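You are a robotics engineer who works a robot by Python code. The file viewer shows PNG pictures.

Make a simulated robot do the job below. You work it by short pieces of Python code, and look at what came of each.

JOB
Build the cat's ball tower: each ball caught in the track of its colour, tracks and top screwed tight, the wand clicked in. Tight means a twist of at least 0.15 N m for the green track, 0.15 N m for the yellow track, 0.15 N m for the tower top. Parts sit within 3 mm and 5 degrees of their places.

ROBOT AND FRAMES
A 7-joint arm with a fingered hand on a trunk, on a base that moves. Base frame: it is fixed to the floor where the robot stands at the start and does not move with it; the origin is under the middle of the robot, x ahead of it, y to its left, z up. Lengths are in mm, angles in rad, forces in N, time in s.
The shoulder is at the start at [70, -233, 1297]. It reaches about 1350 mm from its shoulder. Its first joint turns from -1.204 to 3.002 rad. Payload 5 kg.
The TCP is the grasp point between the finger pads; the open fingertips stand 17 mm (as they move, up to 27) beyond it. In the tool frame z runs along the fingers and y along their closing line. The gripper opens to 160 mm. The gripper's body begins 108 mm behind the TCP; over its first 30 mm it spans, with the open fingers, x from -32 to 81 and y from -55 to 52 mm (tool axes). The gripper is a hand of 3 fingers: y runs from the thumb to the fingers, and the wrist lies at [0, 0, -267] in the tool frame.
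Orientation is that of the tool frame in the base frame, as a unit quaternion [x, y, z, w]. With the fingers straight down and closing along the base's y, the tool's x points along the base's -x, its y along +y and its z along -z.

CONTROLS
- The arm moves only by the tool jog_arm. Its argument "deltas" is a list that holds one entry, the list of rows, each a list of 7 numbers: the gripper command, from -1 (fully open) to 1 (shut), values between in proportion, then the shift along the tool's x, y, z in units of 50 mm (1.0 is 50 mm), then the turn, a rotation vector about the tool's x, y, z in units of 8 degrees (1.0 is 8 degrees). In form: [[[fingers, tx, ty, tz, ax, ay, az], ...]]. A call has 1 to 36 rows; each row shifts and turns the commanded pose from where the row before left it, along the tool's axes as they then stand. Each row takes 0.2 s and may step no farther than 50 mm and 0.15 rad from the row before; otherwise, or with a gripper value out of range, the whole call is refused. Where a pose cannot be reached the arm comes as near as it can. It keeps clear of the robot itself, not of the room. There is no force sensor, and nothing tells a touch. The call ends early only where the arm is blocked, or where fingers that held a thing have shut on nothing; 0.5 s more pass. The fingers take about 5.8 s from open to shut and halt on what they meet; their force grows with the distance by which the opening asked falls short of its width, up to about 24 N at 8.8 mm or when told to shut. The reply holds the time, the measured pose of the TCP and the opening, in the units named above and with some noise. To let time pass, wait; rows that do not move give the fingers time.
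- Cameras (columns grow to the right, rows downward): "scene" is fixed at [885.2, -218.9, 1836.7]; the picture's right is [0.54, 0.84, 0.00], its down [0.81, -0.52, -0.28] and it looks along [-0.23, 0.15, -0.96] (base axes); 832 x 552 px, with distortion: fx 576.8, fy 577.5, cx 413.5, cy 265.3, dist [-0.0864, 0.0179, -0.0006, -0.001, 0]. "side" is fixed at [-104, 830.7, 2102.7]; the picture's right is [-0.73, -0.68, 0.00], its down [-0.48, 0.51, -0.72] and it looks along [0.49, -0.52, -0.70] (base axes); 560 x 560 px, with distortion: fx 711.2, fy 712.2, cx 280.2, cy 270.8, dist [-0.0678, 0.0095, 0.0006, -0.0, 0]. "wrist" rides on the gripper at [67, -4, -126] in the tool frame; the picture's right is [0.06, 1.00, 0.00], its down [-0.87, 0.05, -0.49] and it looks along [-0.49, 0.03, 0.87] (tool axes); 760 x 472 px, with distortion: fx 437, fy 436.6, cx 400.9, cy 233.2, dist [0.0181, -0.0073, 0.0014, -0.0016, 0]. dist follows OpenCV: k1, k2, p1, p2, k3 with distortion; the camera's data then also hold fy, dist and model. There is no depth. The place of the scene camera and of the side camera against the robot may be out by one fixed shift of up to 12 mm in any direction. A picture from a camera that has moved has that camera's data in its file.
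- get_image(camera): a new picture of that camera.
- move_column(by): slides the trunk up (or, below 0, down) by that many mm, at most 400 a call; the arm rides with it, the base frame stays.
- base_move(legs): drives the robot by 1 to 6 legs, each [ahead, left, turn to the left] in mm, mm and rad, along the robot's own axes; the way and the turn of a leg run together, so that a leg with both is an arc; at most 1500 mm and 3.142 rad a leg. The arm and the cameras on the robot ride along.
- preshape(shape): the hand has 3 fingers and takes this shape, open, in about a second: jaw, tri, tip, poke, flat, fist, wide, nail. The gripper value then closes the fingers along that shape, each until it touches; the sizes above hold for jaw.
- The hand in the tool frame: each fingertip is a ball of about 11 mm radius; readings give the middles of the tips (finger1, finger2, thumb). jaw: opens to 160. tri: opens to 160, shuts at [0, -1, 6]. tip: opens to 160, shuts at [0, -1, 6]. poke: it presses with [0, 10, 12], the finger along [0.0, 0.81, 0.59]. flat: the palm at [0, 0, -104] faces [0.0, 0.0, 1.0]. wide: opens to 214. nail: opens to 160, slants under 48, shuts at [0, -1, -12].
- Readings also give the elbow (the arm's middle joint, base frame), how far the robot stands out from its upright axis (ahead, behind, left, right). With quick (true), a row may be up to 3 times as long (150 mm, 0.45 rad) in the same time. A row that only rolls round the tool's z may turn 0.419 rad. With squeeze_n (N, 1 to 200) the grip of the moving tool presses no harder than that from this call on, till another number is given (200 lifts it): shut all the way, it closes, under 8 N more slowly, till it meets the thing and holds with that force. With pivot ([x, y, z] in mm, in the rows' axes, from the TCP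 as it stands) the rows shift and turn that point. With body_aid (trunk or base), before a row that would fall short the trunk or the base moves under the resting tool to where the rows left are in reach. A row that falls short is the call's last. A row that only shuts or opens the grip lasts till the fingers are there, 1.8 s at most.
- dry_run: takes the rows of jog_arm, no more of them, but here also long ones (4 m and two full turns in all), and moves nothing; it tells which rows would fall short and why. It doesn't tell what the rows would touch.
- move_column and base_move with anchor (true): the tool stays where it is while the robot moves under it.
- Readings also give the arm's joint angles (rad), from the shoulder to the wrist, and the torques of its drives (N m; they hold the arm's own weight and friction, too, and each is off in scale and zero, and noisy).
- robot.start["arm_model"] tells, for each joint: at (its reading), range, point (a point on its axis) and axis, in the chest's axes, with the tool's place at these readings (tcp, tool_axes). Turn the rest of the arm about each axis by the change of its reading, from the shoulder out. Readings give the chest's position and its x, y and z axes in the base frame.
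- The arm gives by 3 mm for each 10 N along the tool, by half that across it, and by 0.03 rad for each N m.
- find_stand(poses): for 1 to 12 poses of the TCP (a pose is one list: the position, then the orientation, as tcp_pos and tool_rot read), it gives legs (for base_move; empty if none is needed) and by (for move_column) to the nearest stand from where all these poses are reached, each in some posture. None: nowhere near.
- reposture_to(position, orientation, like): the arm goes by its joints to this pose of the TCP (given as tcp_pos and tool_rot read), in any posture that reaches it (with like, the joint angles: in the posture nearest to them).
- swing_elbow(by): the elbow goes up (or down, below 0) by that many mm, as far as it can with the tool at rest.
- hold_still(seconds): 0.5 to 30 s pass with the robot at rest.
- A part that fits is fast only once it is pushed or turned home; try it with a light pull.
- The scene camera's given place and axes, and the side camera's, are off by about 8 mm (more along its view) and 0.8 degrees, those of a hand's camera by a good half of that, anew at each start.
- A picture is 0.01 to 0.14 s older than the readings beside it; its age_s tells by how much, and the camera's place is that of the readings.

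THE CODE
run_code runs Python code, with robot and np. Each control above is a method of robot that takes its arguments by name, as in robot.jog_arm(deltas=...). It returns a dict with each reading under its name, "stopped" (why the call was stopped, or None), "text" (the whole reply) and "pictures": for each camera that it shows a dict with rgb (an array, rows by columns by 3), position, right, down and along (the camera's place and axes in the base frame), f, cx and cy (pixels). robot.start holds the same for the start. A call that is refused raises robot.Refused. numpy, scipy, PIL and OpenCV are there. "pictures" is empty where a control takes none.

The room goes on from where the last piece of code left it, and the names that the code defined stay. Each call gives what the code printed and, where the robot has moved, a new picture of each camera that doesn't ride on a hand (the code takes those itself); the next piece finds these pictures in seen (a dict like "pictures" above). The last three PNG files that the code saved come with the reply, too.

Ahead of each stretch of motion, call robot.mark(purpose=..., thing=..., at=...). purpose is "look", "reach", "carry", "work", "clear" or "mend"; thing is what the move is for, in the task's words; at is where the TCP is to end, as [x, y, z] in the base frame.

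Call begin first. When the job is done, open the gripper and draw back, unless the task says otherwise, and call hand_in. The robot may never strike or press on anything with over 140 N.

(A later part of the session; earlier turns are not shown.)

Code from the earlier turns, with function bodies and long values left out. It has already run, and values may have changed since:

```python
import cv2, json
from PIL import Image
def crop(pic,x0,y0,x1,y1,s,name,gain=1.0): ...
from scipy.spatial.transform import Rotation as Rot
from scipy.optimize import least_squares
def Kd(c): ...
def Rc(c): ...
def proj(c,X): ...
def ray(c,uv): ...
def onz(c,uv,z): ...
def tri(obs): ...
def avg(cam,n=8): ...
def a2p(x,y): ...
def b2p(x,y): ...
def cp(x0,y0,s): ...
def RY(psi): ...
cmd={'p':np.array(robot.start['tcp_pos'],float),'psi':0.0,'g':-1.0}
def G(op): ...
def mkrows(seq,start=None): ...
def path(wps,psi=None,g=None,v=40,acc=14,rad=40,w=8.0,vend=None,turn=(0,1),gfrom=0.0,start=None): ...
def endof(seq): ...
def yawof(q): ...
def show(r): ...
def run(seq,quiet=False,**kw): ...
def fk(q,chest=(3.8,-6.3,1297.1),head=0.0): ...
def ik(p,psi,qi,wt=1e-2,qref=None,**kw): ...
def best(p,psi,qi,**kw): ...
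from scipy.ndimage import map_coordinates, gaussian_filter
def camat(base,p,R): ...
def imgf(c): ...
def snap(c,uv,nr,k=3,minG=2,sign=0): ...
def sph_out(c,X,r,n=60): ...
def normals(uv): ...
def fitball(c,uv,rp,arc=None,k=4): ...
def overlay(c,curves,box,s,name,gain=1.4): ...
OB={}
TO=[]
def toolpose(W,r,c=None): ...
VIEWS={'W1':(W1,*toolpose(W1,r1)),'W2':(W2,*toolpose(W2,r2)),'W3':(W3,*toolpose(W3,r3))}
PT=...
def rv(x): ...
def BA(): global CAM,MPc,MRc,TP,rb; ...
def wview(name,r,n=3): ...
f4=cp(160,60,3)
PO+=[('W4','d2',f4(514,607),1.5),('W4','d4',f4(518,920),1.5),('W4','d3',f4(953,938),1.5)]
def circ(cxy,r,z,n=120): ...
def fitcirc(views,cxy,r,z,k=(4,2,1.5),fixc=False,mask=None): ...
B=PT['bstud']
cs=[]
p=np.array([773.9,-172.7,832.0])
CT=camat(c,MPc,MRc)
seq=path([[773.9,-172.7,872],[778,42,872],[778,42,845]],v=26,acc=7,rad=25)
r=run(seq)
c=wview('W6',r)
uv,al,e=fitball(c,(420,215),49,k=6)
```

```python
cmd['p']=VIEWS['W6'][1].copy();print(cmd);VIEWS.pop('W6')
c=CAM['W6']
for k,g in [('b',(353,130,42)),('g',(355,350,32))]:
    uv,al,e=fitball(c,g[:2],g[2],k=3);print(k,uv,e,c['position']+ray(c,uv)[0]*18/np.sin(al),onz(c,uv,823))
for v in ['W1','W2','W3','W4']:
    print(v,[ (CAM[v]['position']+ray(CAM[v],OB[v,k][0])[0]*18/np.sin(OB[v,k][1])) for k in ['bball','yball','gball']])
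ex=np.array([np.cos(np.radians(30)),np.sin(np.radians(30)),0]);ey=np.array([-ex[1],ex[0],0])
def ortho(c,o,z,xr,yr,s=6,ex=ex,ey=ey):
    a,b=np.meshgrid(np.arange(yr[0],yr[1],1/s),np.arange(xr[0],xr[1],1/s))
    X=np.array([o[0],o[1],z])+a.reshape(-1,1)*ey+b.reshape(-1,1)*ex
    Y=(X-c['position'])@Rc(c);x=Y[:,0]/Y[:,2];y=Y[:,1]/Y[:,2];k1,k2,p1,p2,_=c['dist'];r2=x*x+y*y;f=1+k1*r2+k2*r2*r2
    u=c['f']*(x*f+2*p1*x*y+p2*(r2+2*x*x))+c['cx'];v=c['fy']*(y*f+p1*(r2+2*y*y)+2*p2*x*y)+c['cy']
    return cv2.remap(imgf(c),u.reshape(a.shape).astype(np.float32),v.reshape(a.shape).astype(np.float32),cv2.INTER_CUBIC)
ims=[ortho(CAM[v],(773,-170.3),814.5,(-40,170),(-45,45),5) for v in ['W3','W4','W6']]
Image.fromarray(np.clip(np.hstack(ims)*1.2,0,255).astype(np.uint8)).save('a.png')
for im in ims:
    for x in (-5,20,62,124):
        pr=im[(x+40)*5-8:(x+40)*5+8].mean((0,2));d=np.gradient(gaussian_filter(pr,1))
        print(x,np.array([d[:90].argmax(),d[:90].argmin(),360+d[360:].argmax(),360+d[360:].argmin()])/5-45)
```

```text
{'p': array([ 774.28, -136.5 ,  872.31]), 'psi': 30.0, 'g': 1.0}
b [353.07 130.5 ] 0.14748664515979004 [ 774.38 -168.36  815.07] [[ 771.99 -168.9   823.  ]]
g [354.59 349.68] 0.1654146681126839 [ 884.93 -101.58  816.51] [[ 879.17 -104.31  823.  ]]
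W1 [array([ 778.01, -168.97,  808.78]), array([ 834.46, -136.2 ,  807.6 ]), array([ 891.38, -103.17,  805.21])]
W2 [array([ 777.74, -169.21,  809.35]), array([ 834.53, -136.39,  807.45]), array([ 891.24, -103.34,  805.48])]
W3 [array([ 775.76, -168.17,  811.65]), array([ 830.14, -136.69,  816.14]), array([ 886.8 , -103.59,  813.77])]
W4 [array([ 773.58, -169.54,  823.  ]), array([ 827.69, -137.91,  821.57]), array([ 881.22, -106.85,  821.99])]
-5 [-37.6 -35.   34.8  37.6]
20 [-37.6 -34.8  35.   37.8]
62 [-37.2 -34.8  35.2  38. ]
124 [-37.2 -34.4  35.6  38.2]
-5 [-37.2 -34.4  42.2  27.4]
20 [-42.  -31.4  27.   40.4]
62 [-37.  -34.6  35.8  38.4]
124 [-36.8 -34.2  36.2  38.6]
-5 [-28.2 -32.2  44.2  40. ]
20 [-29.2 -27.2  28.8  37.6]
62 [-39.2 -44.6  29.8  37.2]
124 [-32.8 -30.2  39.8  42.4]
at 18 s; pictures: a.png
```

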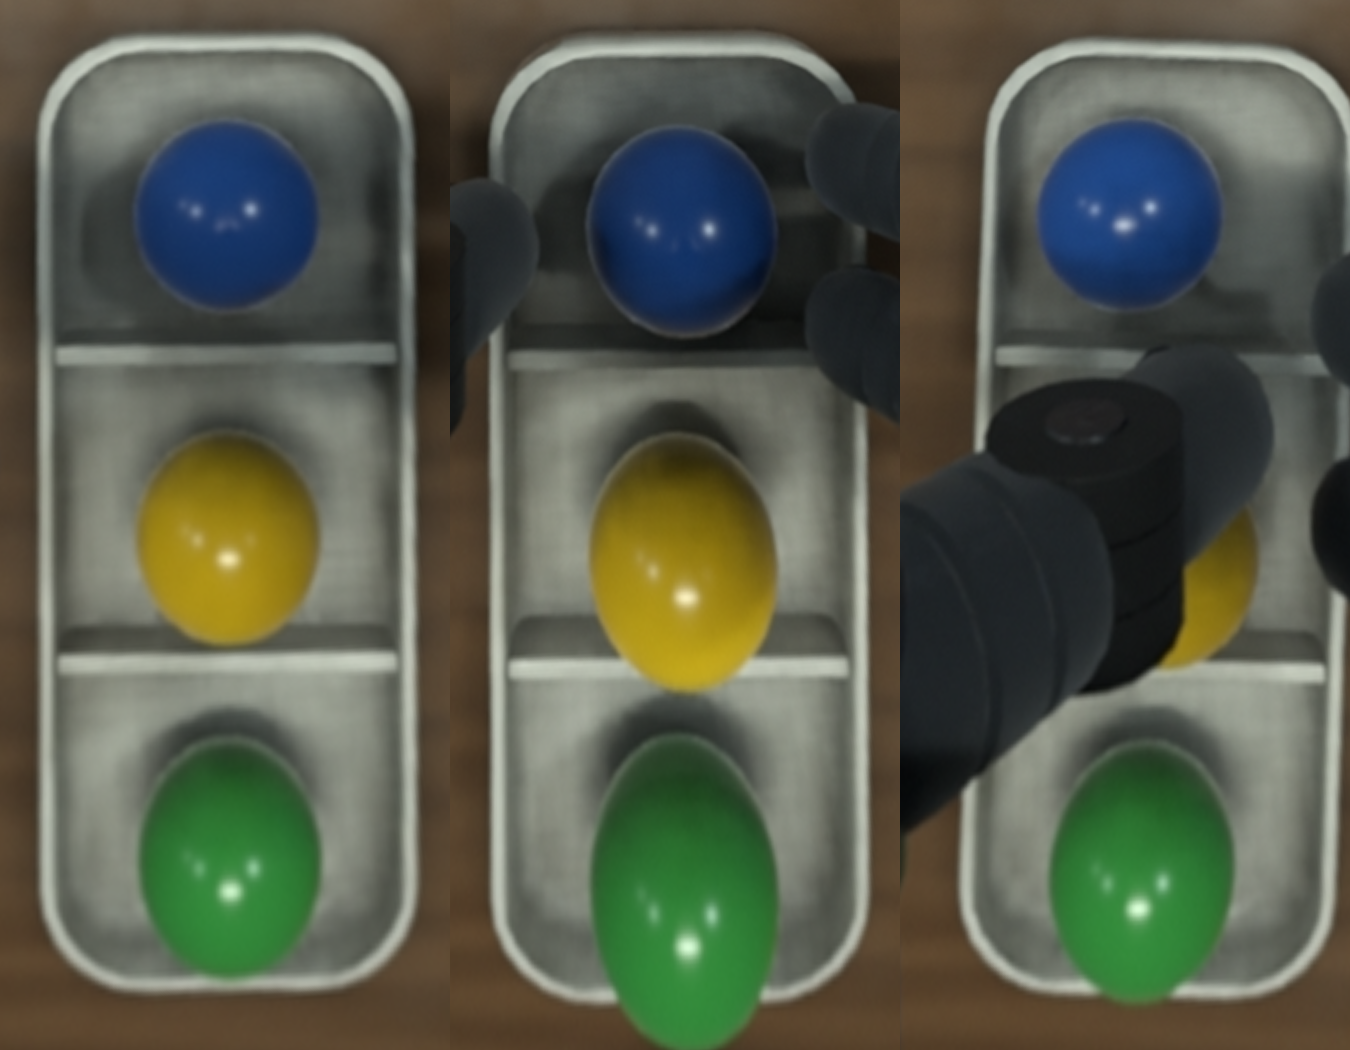

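```python
cmd['tilt']=0.0
def RYT(psi,t): return RY(psi)*Rot.from_euler('x',t,degrees=True)
def mkrows(seq,start=None):
    st=start or cmd
    p=st['p'].copy();R=RYT(st['psi'],st['tilt']);rows=[]
    for s_ in seq:
        q,ps,g=s_[:3];t=s_[3] if len(s_)>3 else 0.0
        R2=RYT(ps,t);d=R.inv().apply(np.array(q,float)-p)/50
        rows.append([float(g),*map(float,d),*map(float,np.degrees((R.inv()*R2).as_rotvec())/8)])
        p=np.array(q,float);R=R2
    return rows
def endof(seq): return {'p':np.array(seq[-1][0],float),'psi':seq[-1][1],'g':seq[-1][2],'tilt':seq[-1][3] if len(seq[-1])>3 else 0.0}
def tilted(seq,t1,share=(0,0.8),t0=None):
    t0=cmd['tilt'] if t0 is None else t0;n=len(seq);out=[]
    for i,s_ in enumerate(seq):
        u=np.clip(((i+1)/n-share[0])/(share[1]-share[0]),0,1);out.append((*s_[:3],t0+(t1-t0)*(3*u*u-2*u**3)))
    return out
def mid2tcp(m,psi,t): return np.array(m,float)-RYT(psi,t).apply([0,-0.3,5.9])
O=np.array([773,-170.3,0]);ez=np.array([0,0,1.])
p1=mid2tcp(O+0.3*ex+0.5*ey+825.0*ez,28,12);print(p1)
robot.mark(purpose='mend',thing='blue ball',at=p1.round().tolist())
seq=tilted(path([p1+32*ez,p1],psi=28,g=G(42),v=10,acc=6,vend=2.5,rad=18),12,(0,0.6))
print(len(seq));r=run(seq)
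c=wview('W7',r);VIEWS.pop('W7')
def tipsw(r):
    return np.array(r['tcp_pos'])+Rot.from_quat(r['tool_rot']).apply(r['fingertips'])
print(tipsw(r))
uv,al,e=fitball(c,proj(c,[772.3,-169,822.5])[0],49,k=6);v=ray(CT,uv)[0];print('ball in tool',uv,MPc+v*18/np.sin(al),e,c['position']+ray(c,uv)[0]*18/np.sin(al))
overlay(c,[sph_out(CT,t,11) for t in r['fingertips']]+[sph_out(CT,MPc+v*18/np.sin(al),18)],(220,80,620,350),3,'c.png',1.8)
```

```text
[ 772.3  -168.37  830.71]
9
t 20.1 stop None tcp [771.8, -168.4, 832.1] cmd [ 772.3 -168.4  830.7] 28.0 ypr [ 27.43  -5.5  -10.37] gap 42.4
   tips [[14.8, 30.5, 6.3], [-14.9, 31.5, 5.4], [0.5, -33.4, 4.7]] q [0.417, 1.936, -1.056, 2.046, -1.021, -0.119, 0.74] tau [8.39, 40.62, 13.51, -2.07, -0.47, 0.18, -0.04]
W7 pose-cmd [0.65 0.43 1.11]
[[ 745.34 -150.08  819.72]
 [ 771.04 -135.14  820.42]
 [ 787.13 -198.37  834.29]]
ball in tool [421.42 212.  ] [1.66 1.93 8.79] 0.11796447605849988 [ 771.44 -168.65  822.82]
at 20 s; pictures: scene, side, c.png
```

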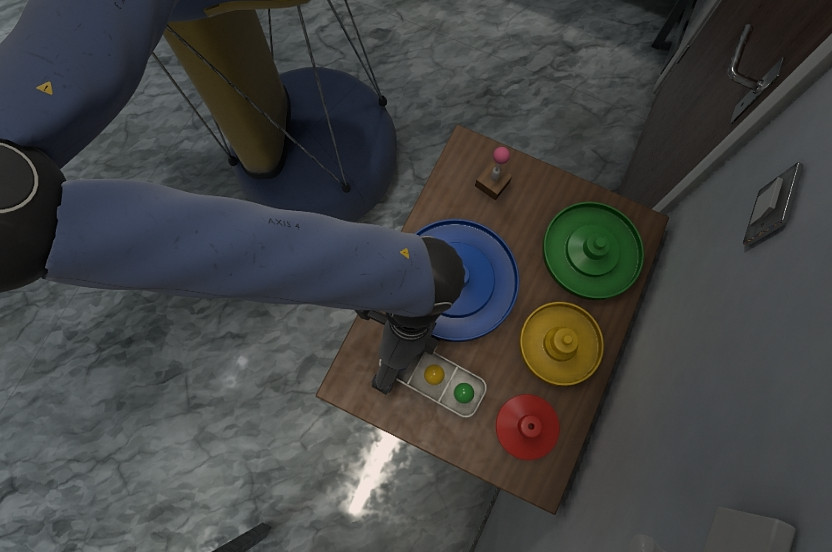

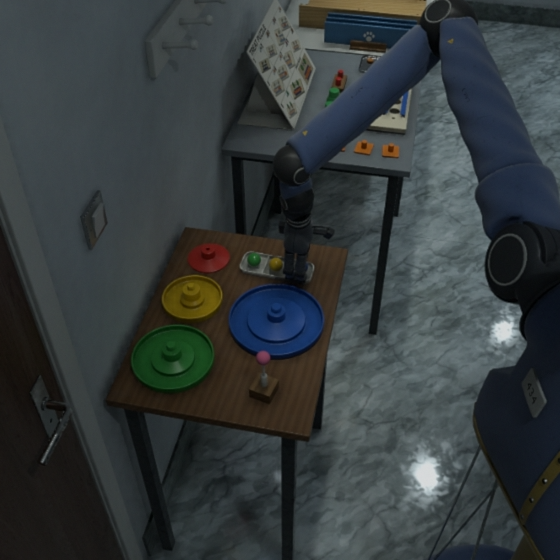

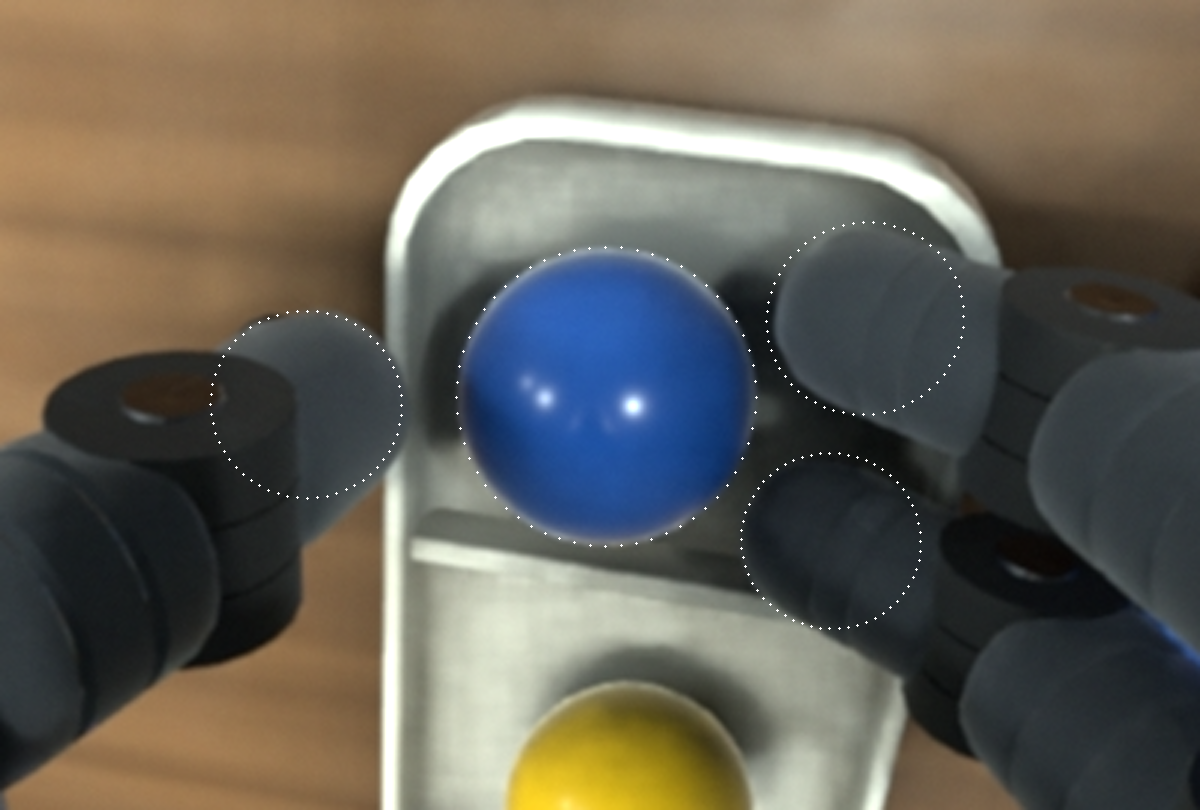

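```python
p0=cmd['p'].copy()
seq=[(p0+2.2*ey-0.7*ex-1*ez,28,G(37),12),(p0+4.3*ey-1.2*ex-3*ez,28,G(33),12),(p0+4.8*ey-1.2*ex-5.3*ez,28,G(33),12),(p0+4.8*ey-1.2*ex-5.3*ez,28,G(33),12),(p0+4.8*ey-1.2*ex-5.3*ez,28,G(22),12)]
r=run(seq,squeeze_n=5)
def ballcheck(r,g=(421,218),name='c.png'):
    c=wview('tmp',r);VIEWS.pop('tmp')
    uv,al,e=fitball(c,g,49,k=7);v=ray(CT,uv)[0];print('ball in tool',uv,MPc+v*18/np.sin(al),'at x=0',MPc-v*MPc[0]/v[0],e,c['position']+ray(c,uv)[0]*18/np.sin(al))
    overlay(c,[sph_out(CT,t,11) for t in r['fingertips']]+[sph_out(CT,MPc+v*18/np.sin(al),18)],(220,80,620,350),3,name,1.8);return c
print(tipsw(r));c=ballcheck(r)
```

```text
t 21.5 stop None tcp [769.3, -164.2, 826.4] cmd [ 768.9 -164.8  825.4] 28 ypr [ 27.54  -5.68 -10.09] gap 30.6
   tips [[14.7, 23.7, 6.4], [-14.8, 22.8, 6.3], [0.3, -27.7, 4.8]] q [0.415, 1.929, -1.059, 2.047, -1.018, -0.126, 0.745] tau [7.26, 37.96, 12.07, -2.21, -0.2, 0.1, 0.06]
[[ 746.06 -151.73  815.3 ]
 [ 772.49 -138.61  815.74]
 [ 782.26 -189.14  827.25]]
tmp pose-cmd [ 1.   -0.07  1.57]
ball in tool [418.66 220.09] [0.28 0.9  4.96] at x=0 [0.   0.94 5.5 ] 0.47369829805036445 [ 769.68 -165.12  821.94]
at 23 s; pictures: scene, side, c.png
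```

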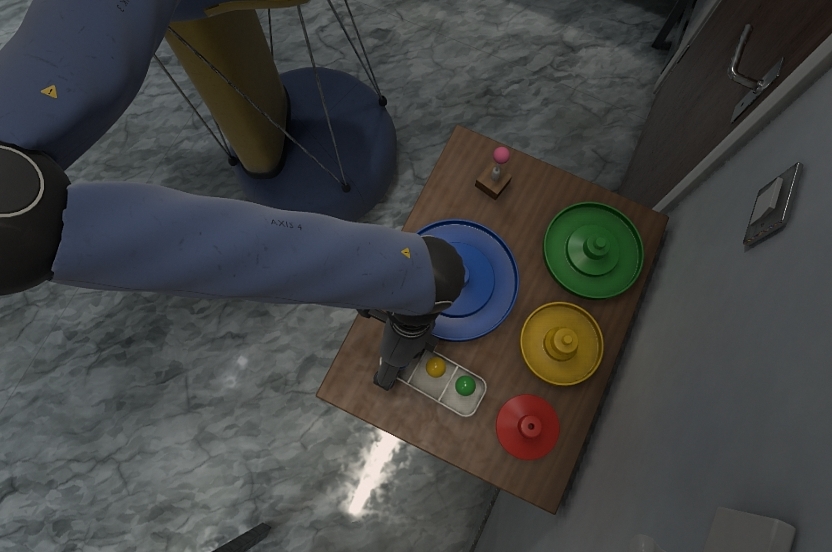

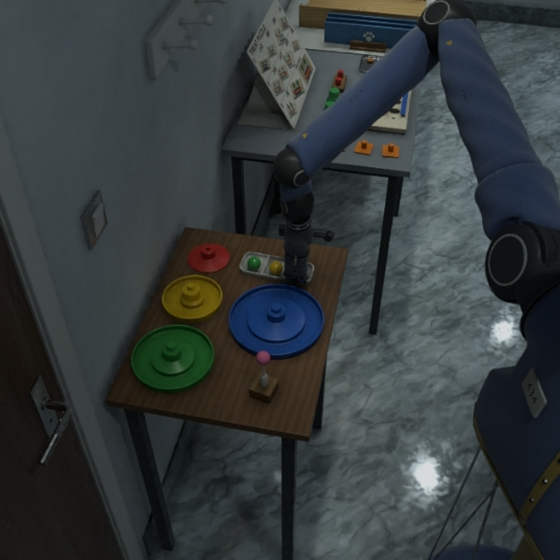

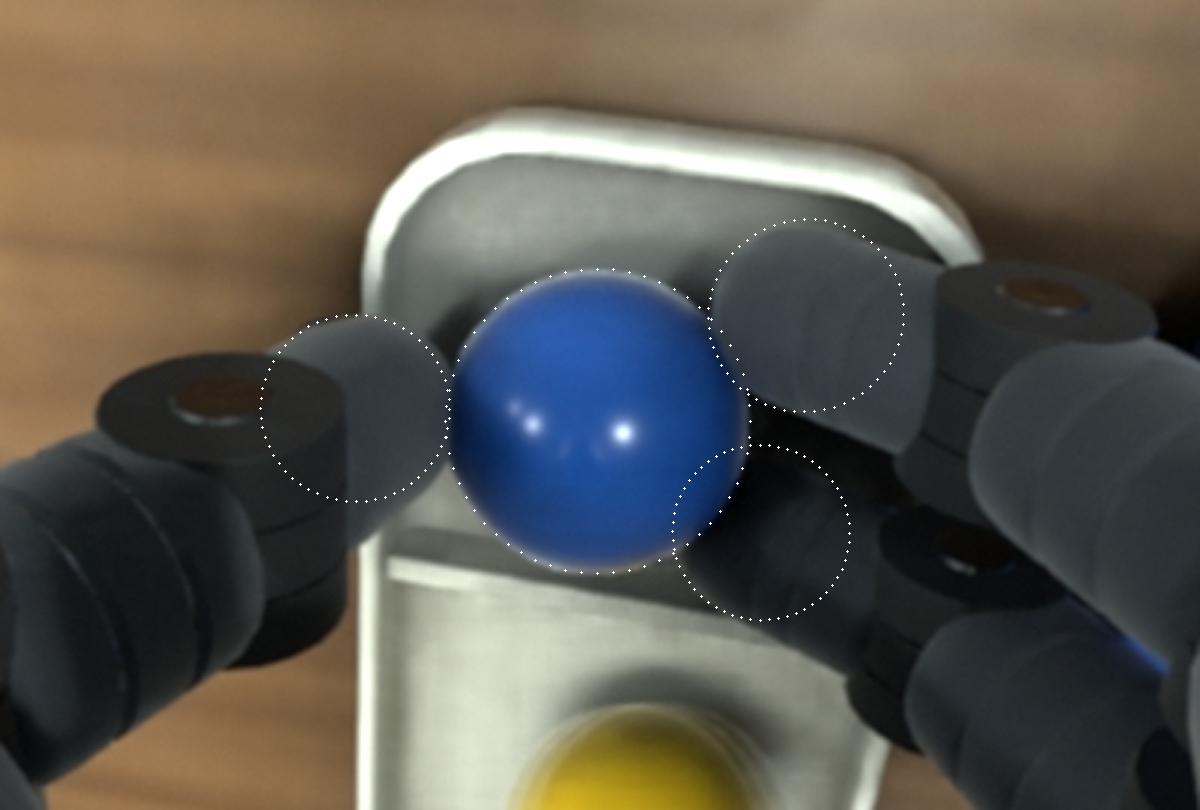

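```python
c=ballcheck(r,name='b.png')
robot.mark(purpose='carry',thing='blue ball',at=[777,43,828])
p0=cmd['p'].copy()
r=run([(p0+z*ez,28,cmd['g'],12) for z in (2,6,12)])
c=ballcheck(r)
```

```text
tmp pose-cmd [ 0.99 -0.04  1.58]
ball in tool [418.55 220.07] [0.27 0.86 5.  ] at x=0 [-0.    0.9   5.51] 0.3311063443322376 [ 769.71 -165.13  821.92]
t 28.2 stop None tcp [769.4, -164.4, 837.7] cmd [ 768.9 -164.8  837.4] 28 ypr [ 27.63  -5.77 -10.41] gap 30.2
   tips [[14.7, 23.7, 6.4], [-14.3, 24.0, 6.5], [-0.7, -27.0, 4.0]] q [0.417, 1.939, -1.044, 2.058, -1.035, -0.119, 0.752] tau [8.61, 39.73, 13.31, -2.77, -0.8, -0.1, 0.02]
tmp pose-cmd [1.18 1.09 0.58]
ball in tool [419.51 219.35] [0.16 1.24 5.81] at x=0 [0.   1.27 6.12] 0.23413850340532608 [ 769.9  -163.79  832.05]
at 28 s; pictures: scene, side, b.png, c.png
```

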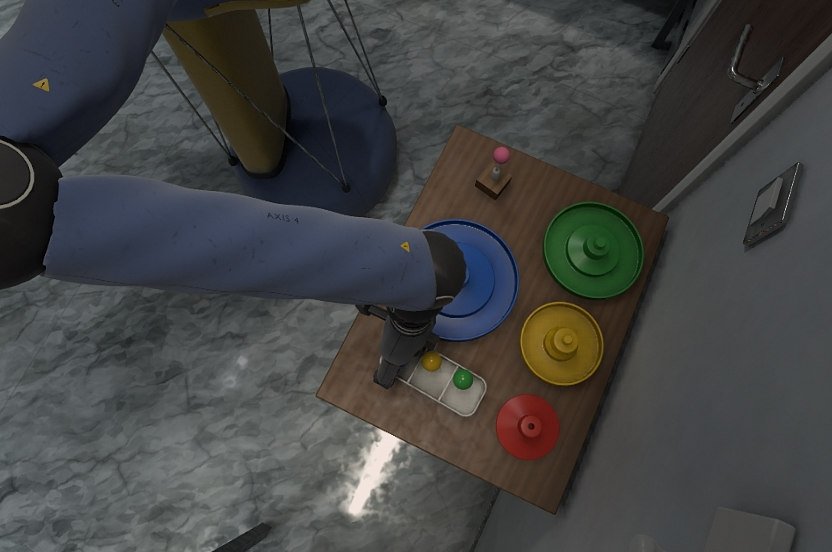

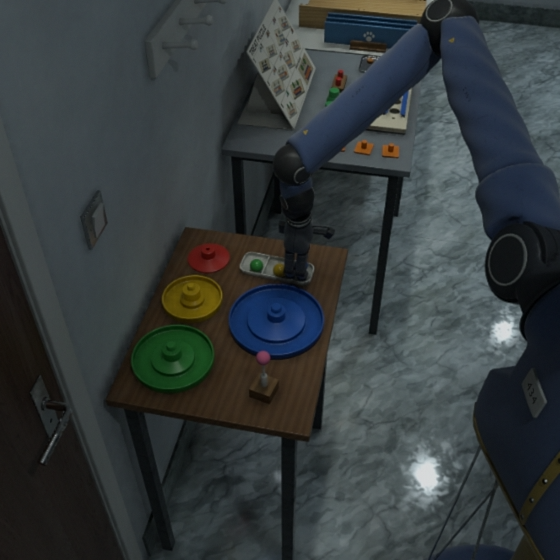

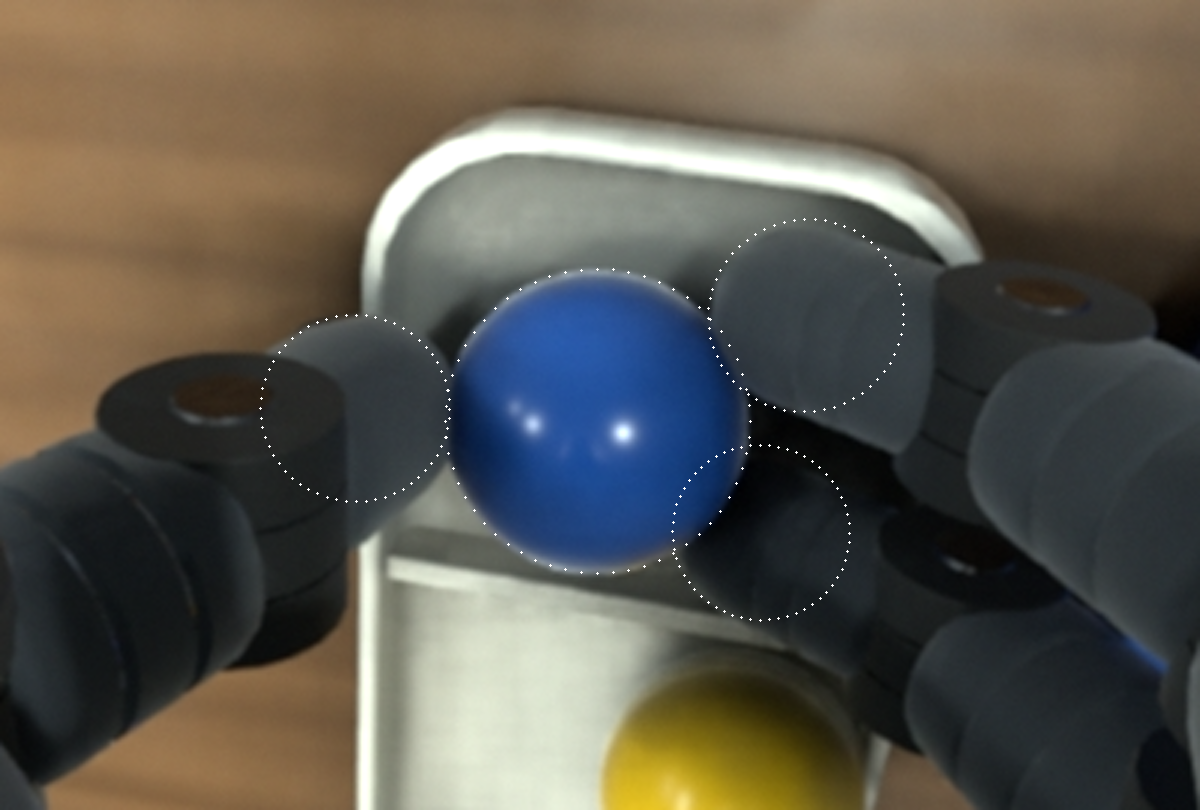

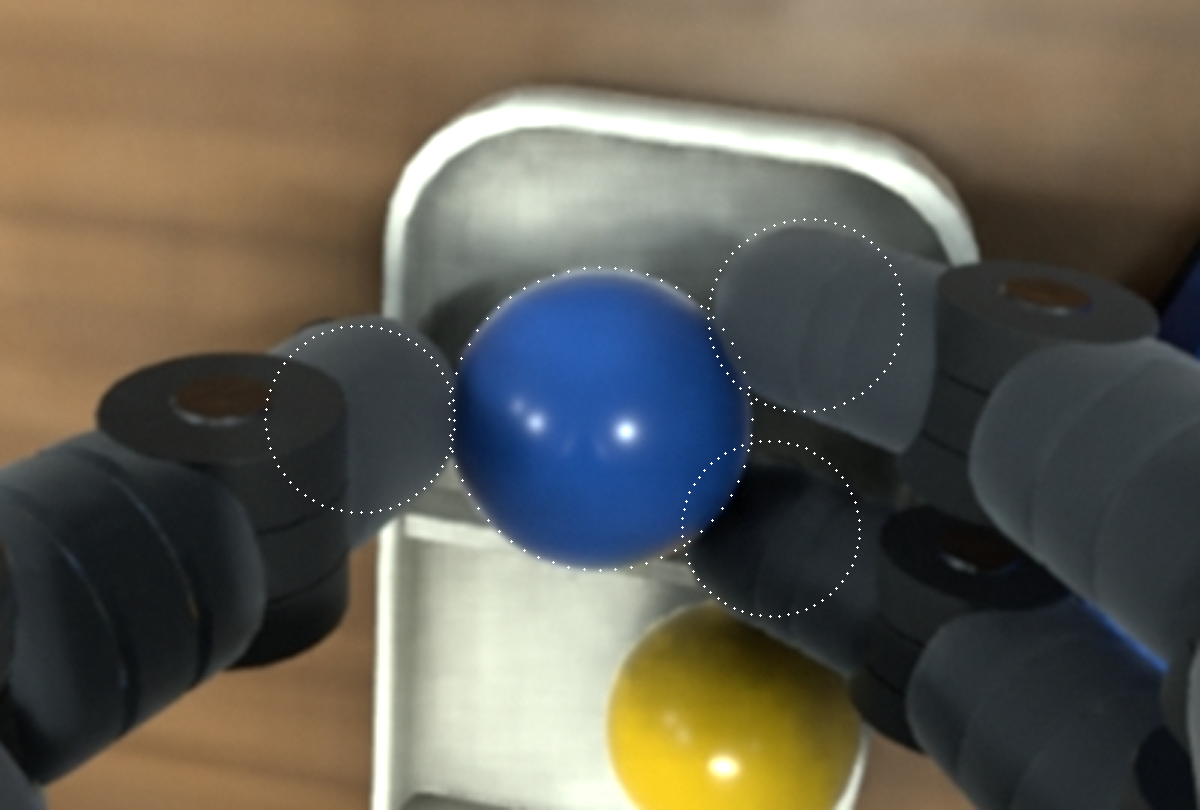

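```python
cmd['p']=cmd['p']+np.array([0.9,0.5,0.8])
BC=np.array([699.9,-0.5,0])
pt=BC+89*ex+823.0*ez-RYT(30,-9).apply([0.1,1.2,6]);print(pt)
p0=cmd['p'].copy()
seq=tilted(path([[p0[0],p0[1],862],[pt[0],pt[1],862],pt],psi=30,v=26,acc=7,rad=22,vend=3),-9,(0.1,0.8))
print(len(seq));r=run(seq)
c=ballcheck(r,name='b.png')
overlay(c,[proj(c,q) for q in cs],(0,0,760,472),2,'c.png',1.5)
```

```text
[778.12  42.21 828.74]
16
t 31.8 stop None tcp [775.7, 41.6, 829.2] cmd [778.1  42.2 828.7] 30.0 ypr [29.79  4.69  7.78] gap 28.8
   tips [[14.9, 22.7, 5.3], [-14.6, 22.7, 5.6], [0.5, -27.1, 4.7]] q [0.457, 1.703, -0.824, 1.916, -1.086, 0.103, 0.74] tau [16.08, 38.96, 17.75, -2.91, 0.97, -0.2, -0.02]
tmp pose-cmd [-2.23 -0.43  0.7 ]
ball in tool [417.25 219.61] [0.54 0.36 4.78] at x=0 [0.   0.44 5.81] 0.1191564333516443 [774.85  42.46 824.78]
at 32 s; pictures: scene, side, b.png, c.png
```

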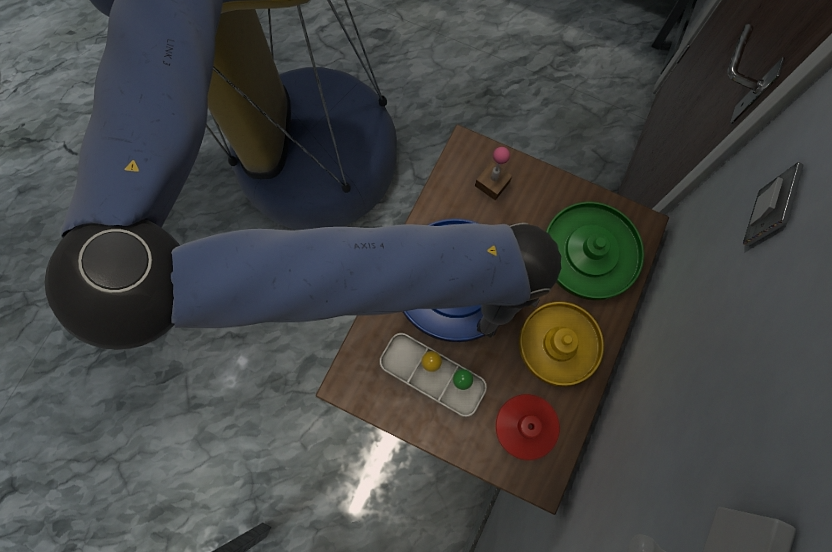

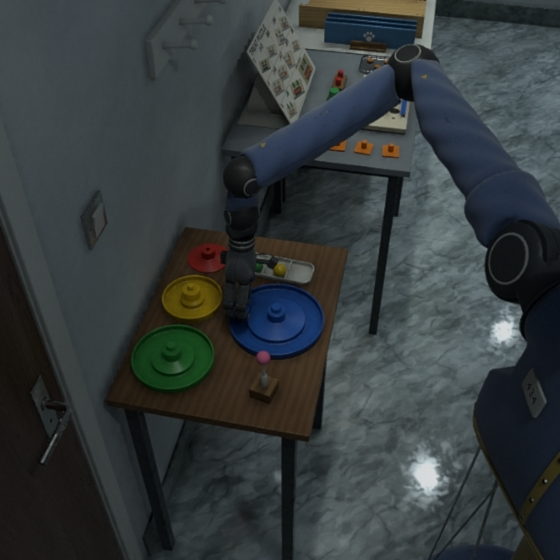

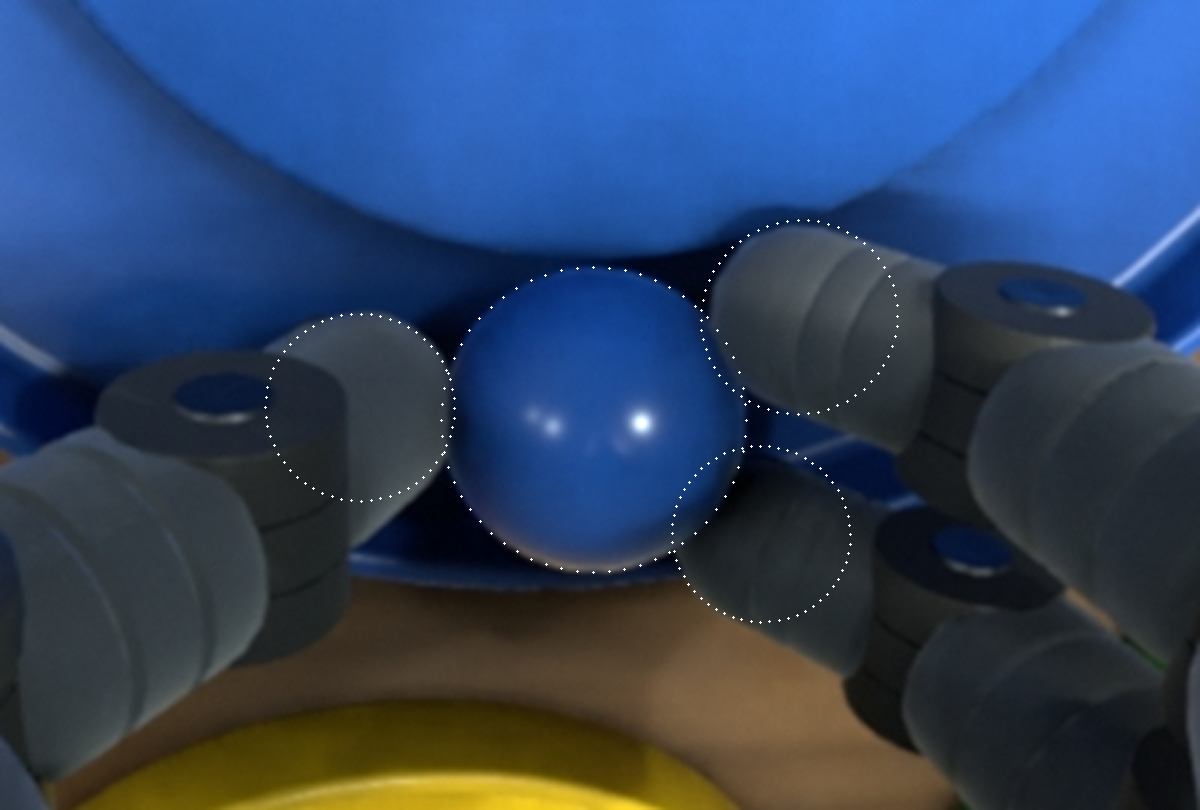

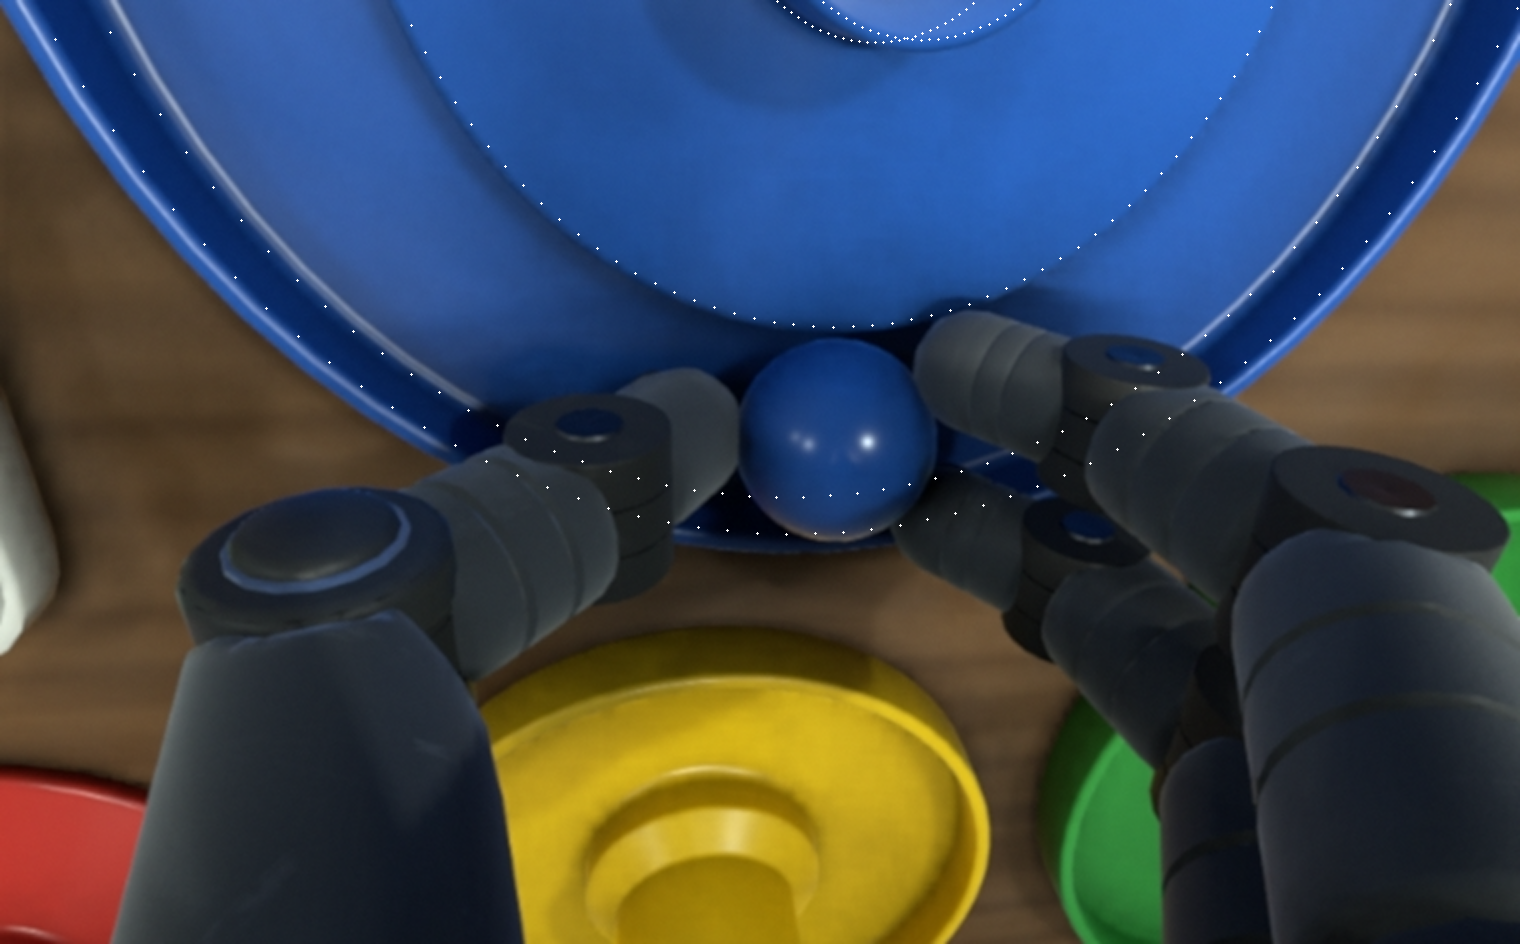

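```python
CAM['W8']=c
robot.mark(purpose='clear',thing='blue ball',at=[778,42,900])
r=run([(cmd['p']+[0.5,0.3,-1.0],30,G(22),-9),(cmd['p']+[0.5,0.3,-1.0],30,G(40),-9)])
GC=PT['gstud'];YC=PT['ystud'];RC=PT['rhole']
cg=[]
for r_,z_ in [(9.5,857.5),(21,843.6),(22.5,822),(48,814),(92,816),(95,816)]:
    x,e=fitcirc(['S0','D0'],GC,r_,z_);print('g',x,e);cg.append(circ(x[:2],x[2],x[3]))
cy=[]
for r_,z_ in [(7.5,856),(21,843.6),(22.5,822),(30,814),(71,816),(75,816)]:
    x,e=fitcirc(['W1','W2','S0','D0'],YC,r_,z_);print('y',x,e);cy.append(circ(x[:2],x[2],x[3]))
cr=[]
for r_,z_ in [(5,835),(17,835),(18,815),(57,802)]:
    x,e=fitcirc(['W1','W2','W3','S0','D0'],RC,r_,z_);print('r',x,e);cr.append(circ(x[:2],x[2],x[3]))
overlay(CAM['D0'],[proj(CAM['D0'],q[::2]) for q in cg+cy+cr],(122,236,240,396),8,'a.png',1.8)
overlay(CAM['W1'],[proj(CAM['W1'],q[::2]) for q in cg+cy+cr],(330,275,660,405),5,'b.png',1.5)
overlay(CAM['W8'],[proj(CAM['W8'],q) for q in cg+cy+cr],(0,220,760,472),2,'c.png',1.5)
```

```text
t 33.3 stop None tcp [775.5, 41.8, 828.4] cmd [778.6  42.5 827.7] 30 ypr [29.81  4.52  7.59] gap 40.0
   tips [[15.0, 28.9, 4.6], [-15.1, 26.4, 4.8], [-0.2, -32.4, 5.4]] q [0.457, 1.703, -0.824, 1.918, -1.087, 0.099, 0.74] tau [18.52, 38.04, 20.45, -2.35, 2.06, 0.23, 0.12]
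g [793.26 248.24   9.18 858.56] 0.18876120253916612
g [793.08 248.59  21.19 844.2 ] 0.11958221628438959
g [793.71 248.27  22.56 822.29] 0.14716019772145403
g [793.34 248.63  49.22 813.88] 0.15044712520073275
g [793.96 248.64  93.21 814.22] 0.2148212354739703
g [793.96 248.64  93.21 814.22] 0.21530128390461056
y [901.45  91.5    7.23 857.92] 0.2445740931495627
y [901.28  91.58  21.59 844.38] 0.15395803058306326
y [901.6   91.57  21.9  821.19] 0.21254251993610607
y [901.7   91.76  29.66 813.72] 0.25554987870065127
y [903.12  91.84  73.51 814.23] 0.2893477125855263
y [901.58  91.58  75.04 817.73] 0.08459598562022032
r [987.11 -42.13   4.08 834.58] 0.201118321787373
r [987.08 -42.11  17.61 833.37] 0.2432736358630691
r [987.49 -41.84  19.16 814.16] 0.2695537703283081
r [987.38 -42.2   55.72 804.47] 0.1469544130704965
at 33 s; pictures: scene, side, a.png, b.png, c.png
```

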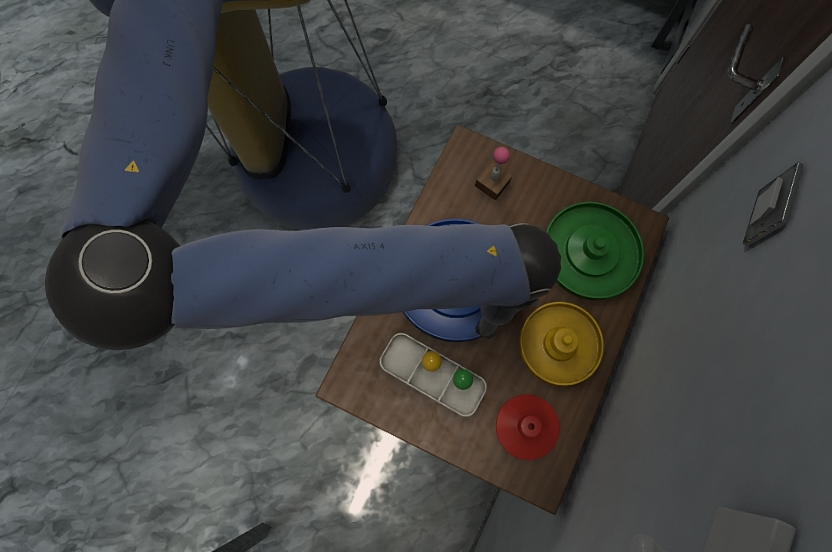

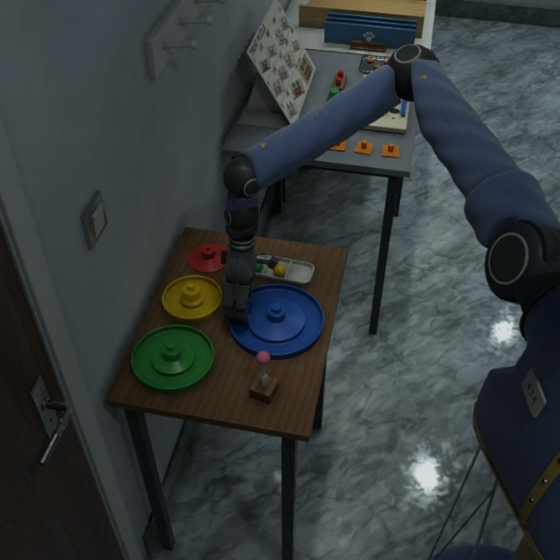

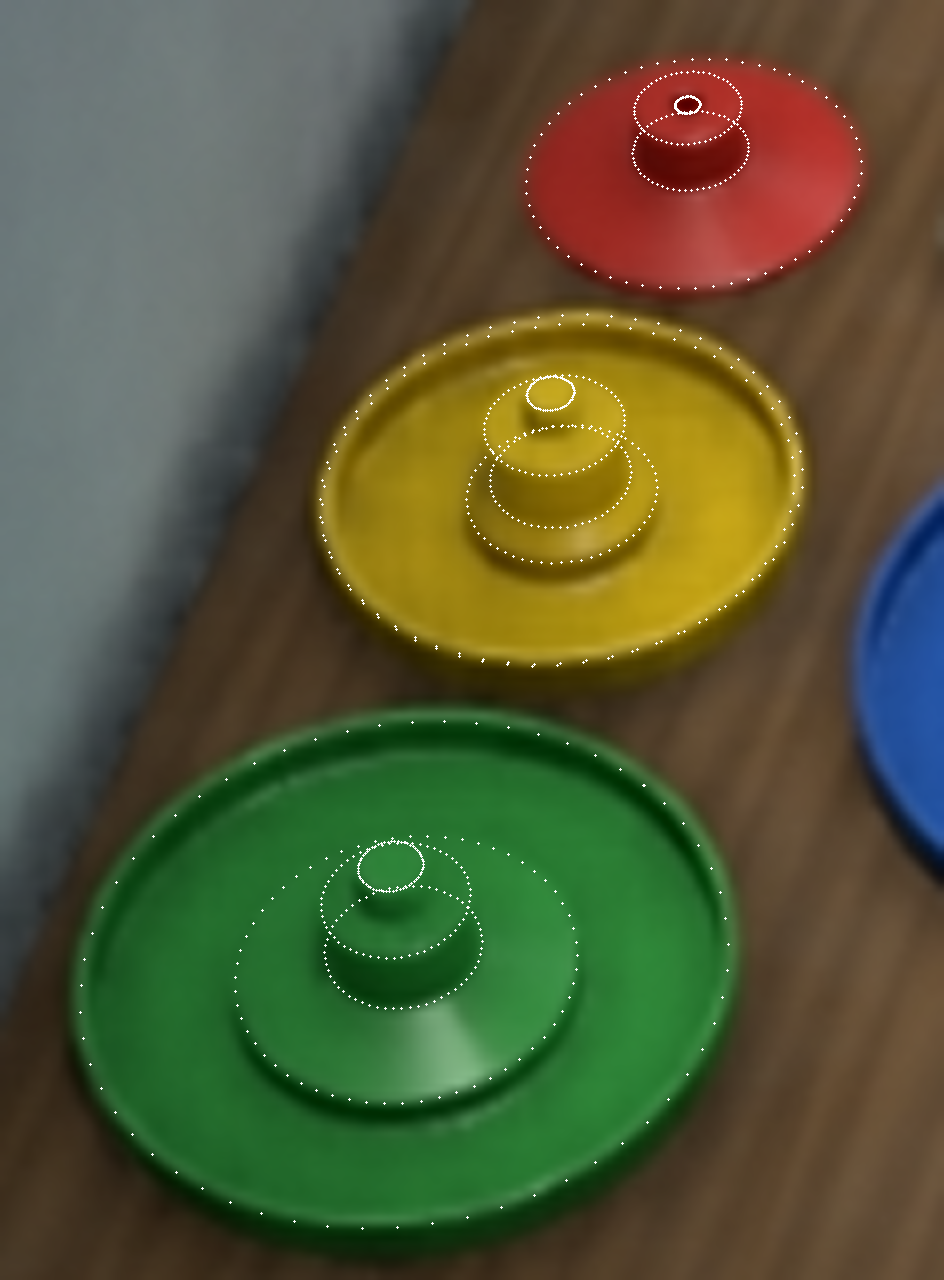

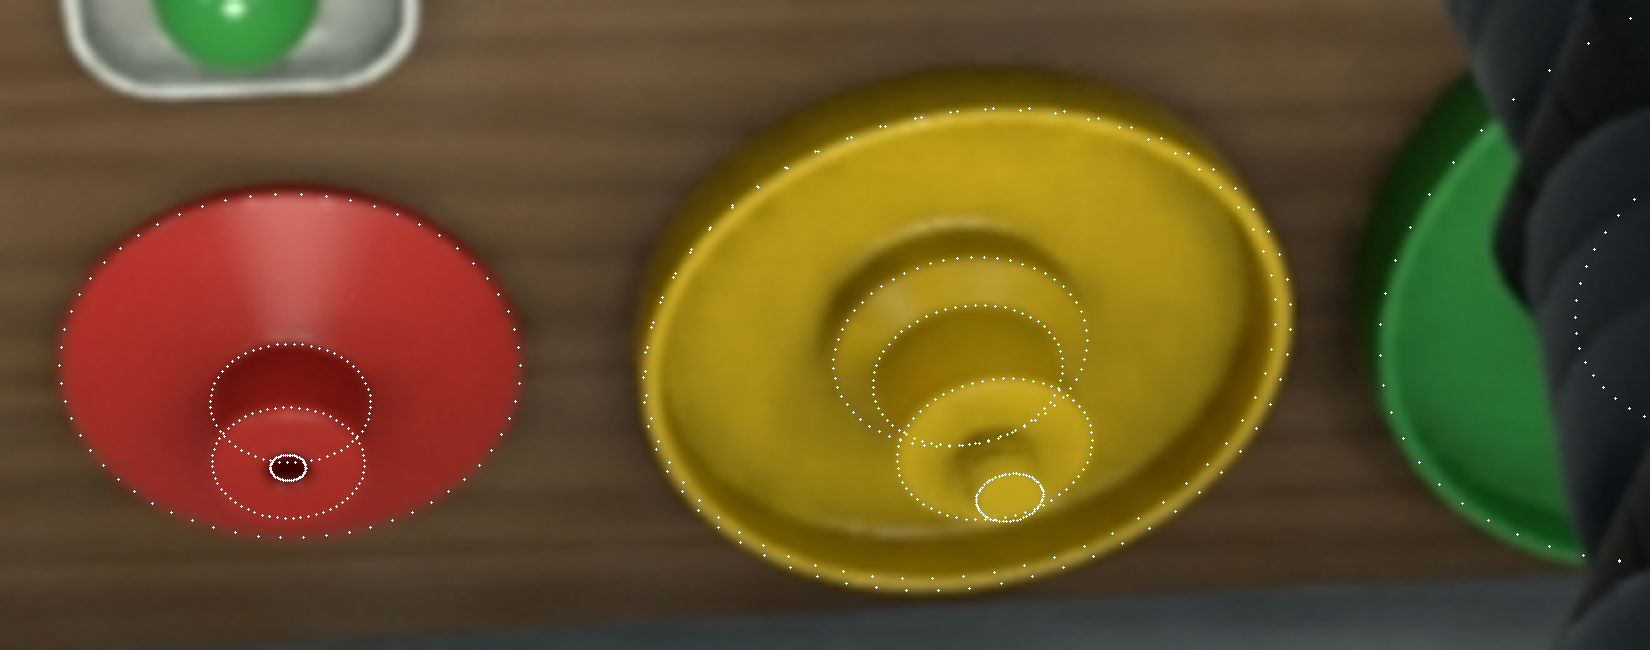

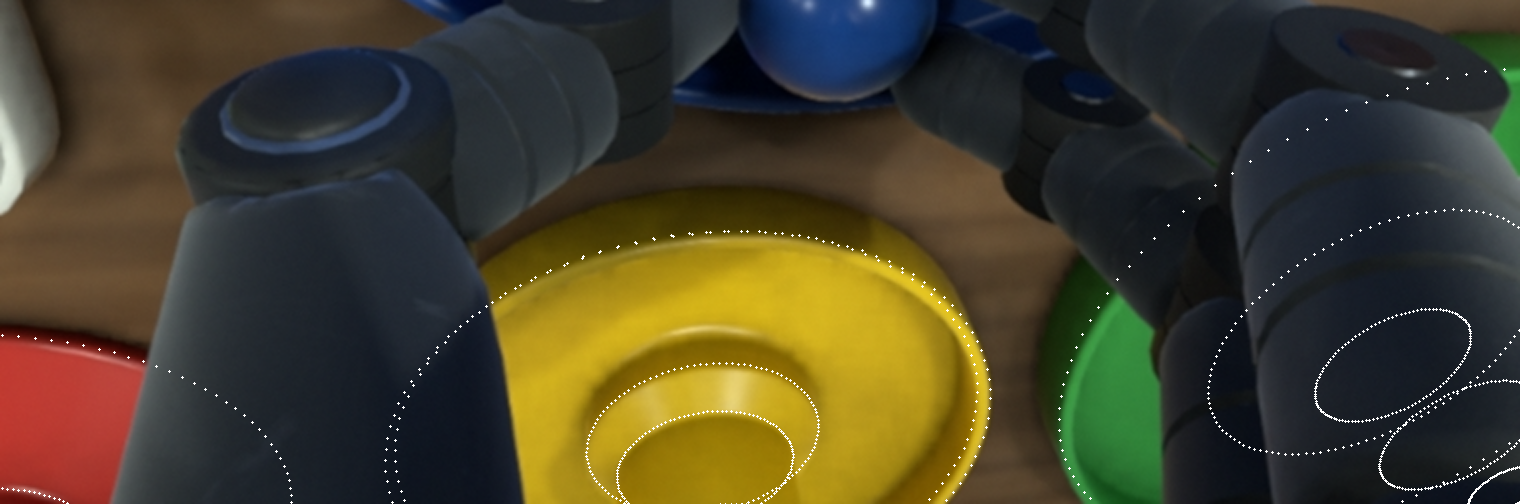

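```python
GC=np.array([793.4,248.5,0]);YC=np.array([901.5,91.6,0]);RC=np.array([987.2,-42.1,0])
robot.mark(purpose='reach',thing='green track',at=[793,249,840])
p0=cmd['p'].copy()
seq=[(p0+[-1.5,-0.5,3],30,G(40),-9)]
st=endof(seq)
seq+=tilted(path([[776.5,42,890],[793.9,249,905],[793.9,249,885]],psi=130,g=G(62),v=30,acc=8,rad=30,w=7.6,turn=(0.1,0.97),gfrom=0.1,start=st),0,(0.15,0.7))
print(len(seq),robot.dry_run(deltas=[mkrows(seq)])['text'])
r=run(seq);r9=r
c=wview('W9',r)
overlay(c,[proj(c,q) for q in cg+cy+cs],(0,0,760,472),2,'c.png',1.5)
```

```text
19 every row is in reach
fingertips at the last pose, as now bent (base frame): [[780.0, 218.0, 880.0], [761.0, 242.0, 879.0], [817.0, 270.0, 880.0]]
t 40.3 stop None tcp [794.0, 247.6, 884.1] cmd [793.9 249.  885. ] 130.0 ypr [129.84  -0.1   -0.05] gap 60.8
   tips [[14.7, 40.5, 6.1], [-15.0, 41.2, 6.3], [0.2, -43.2, 4.7]] q [-0.756, 2.297, 0.108, 1.829, -0.705, 0.305, -0.534] tau [40.89, 23.17, 11.46, -5.72, -0.12, -0.02, -0.07]
W9 pose-cmd [-0.45 -0.17 -0.32]
at 40 s; pictures: scene, side, c.png
```

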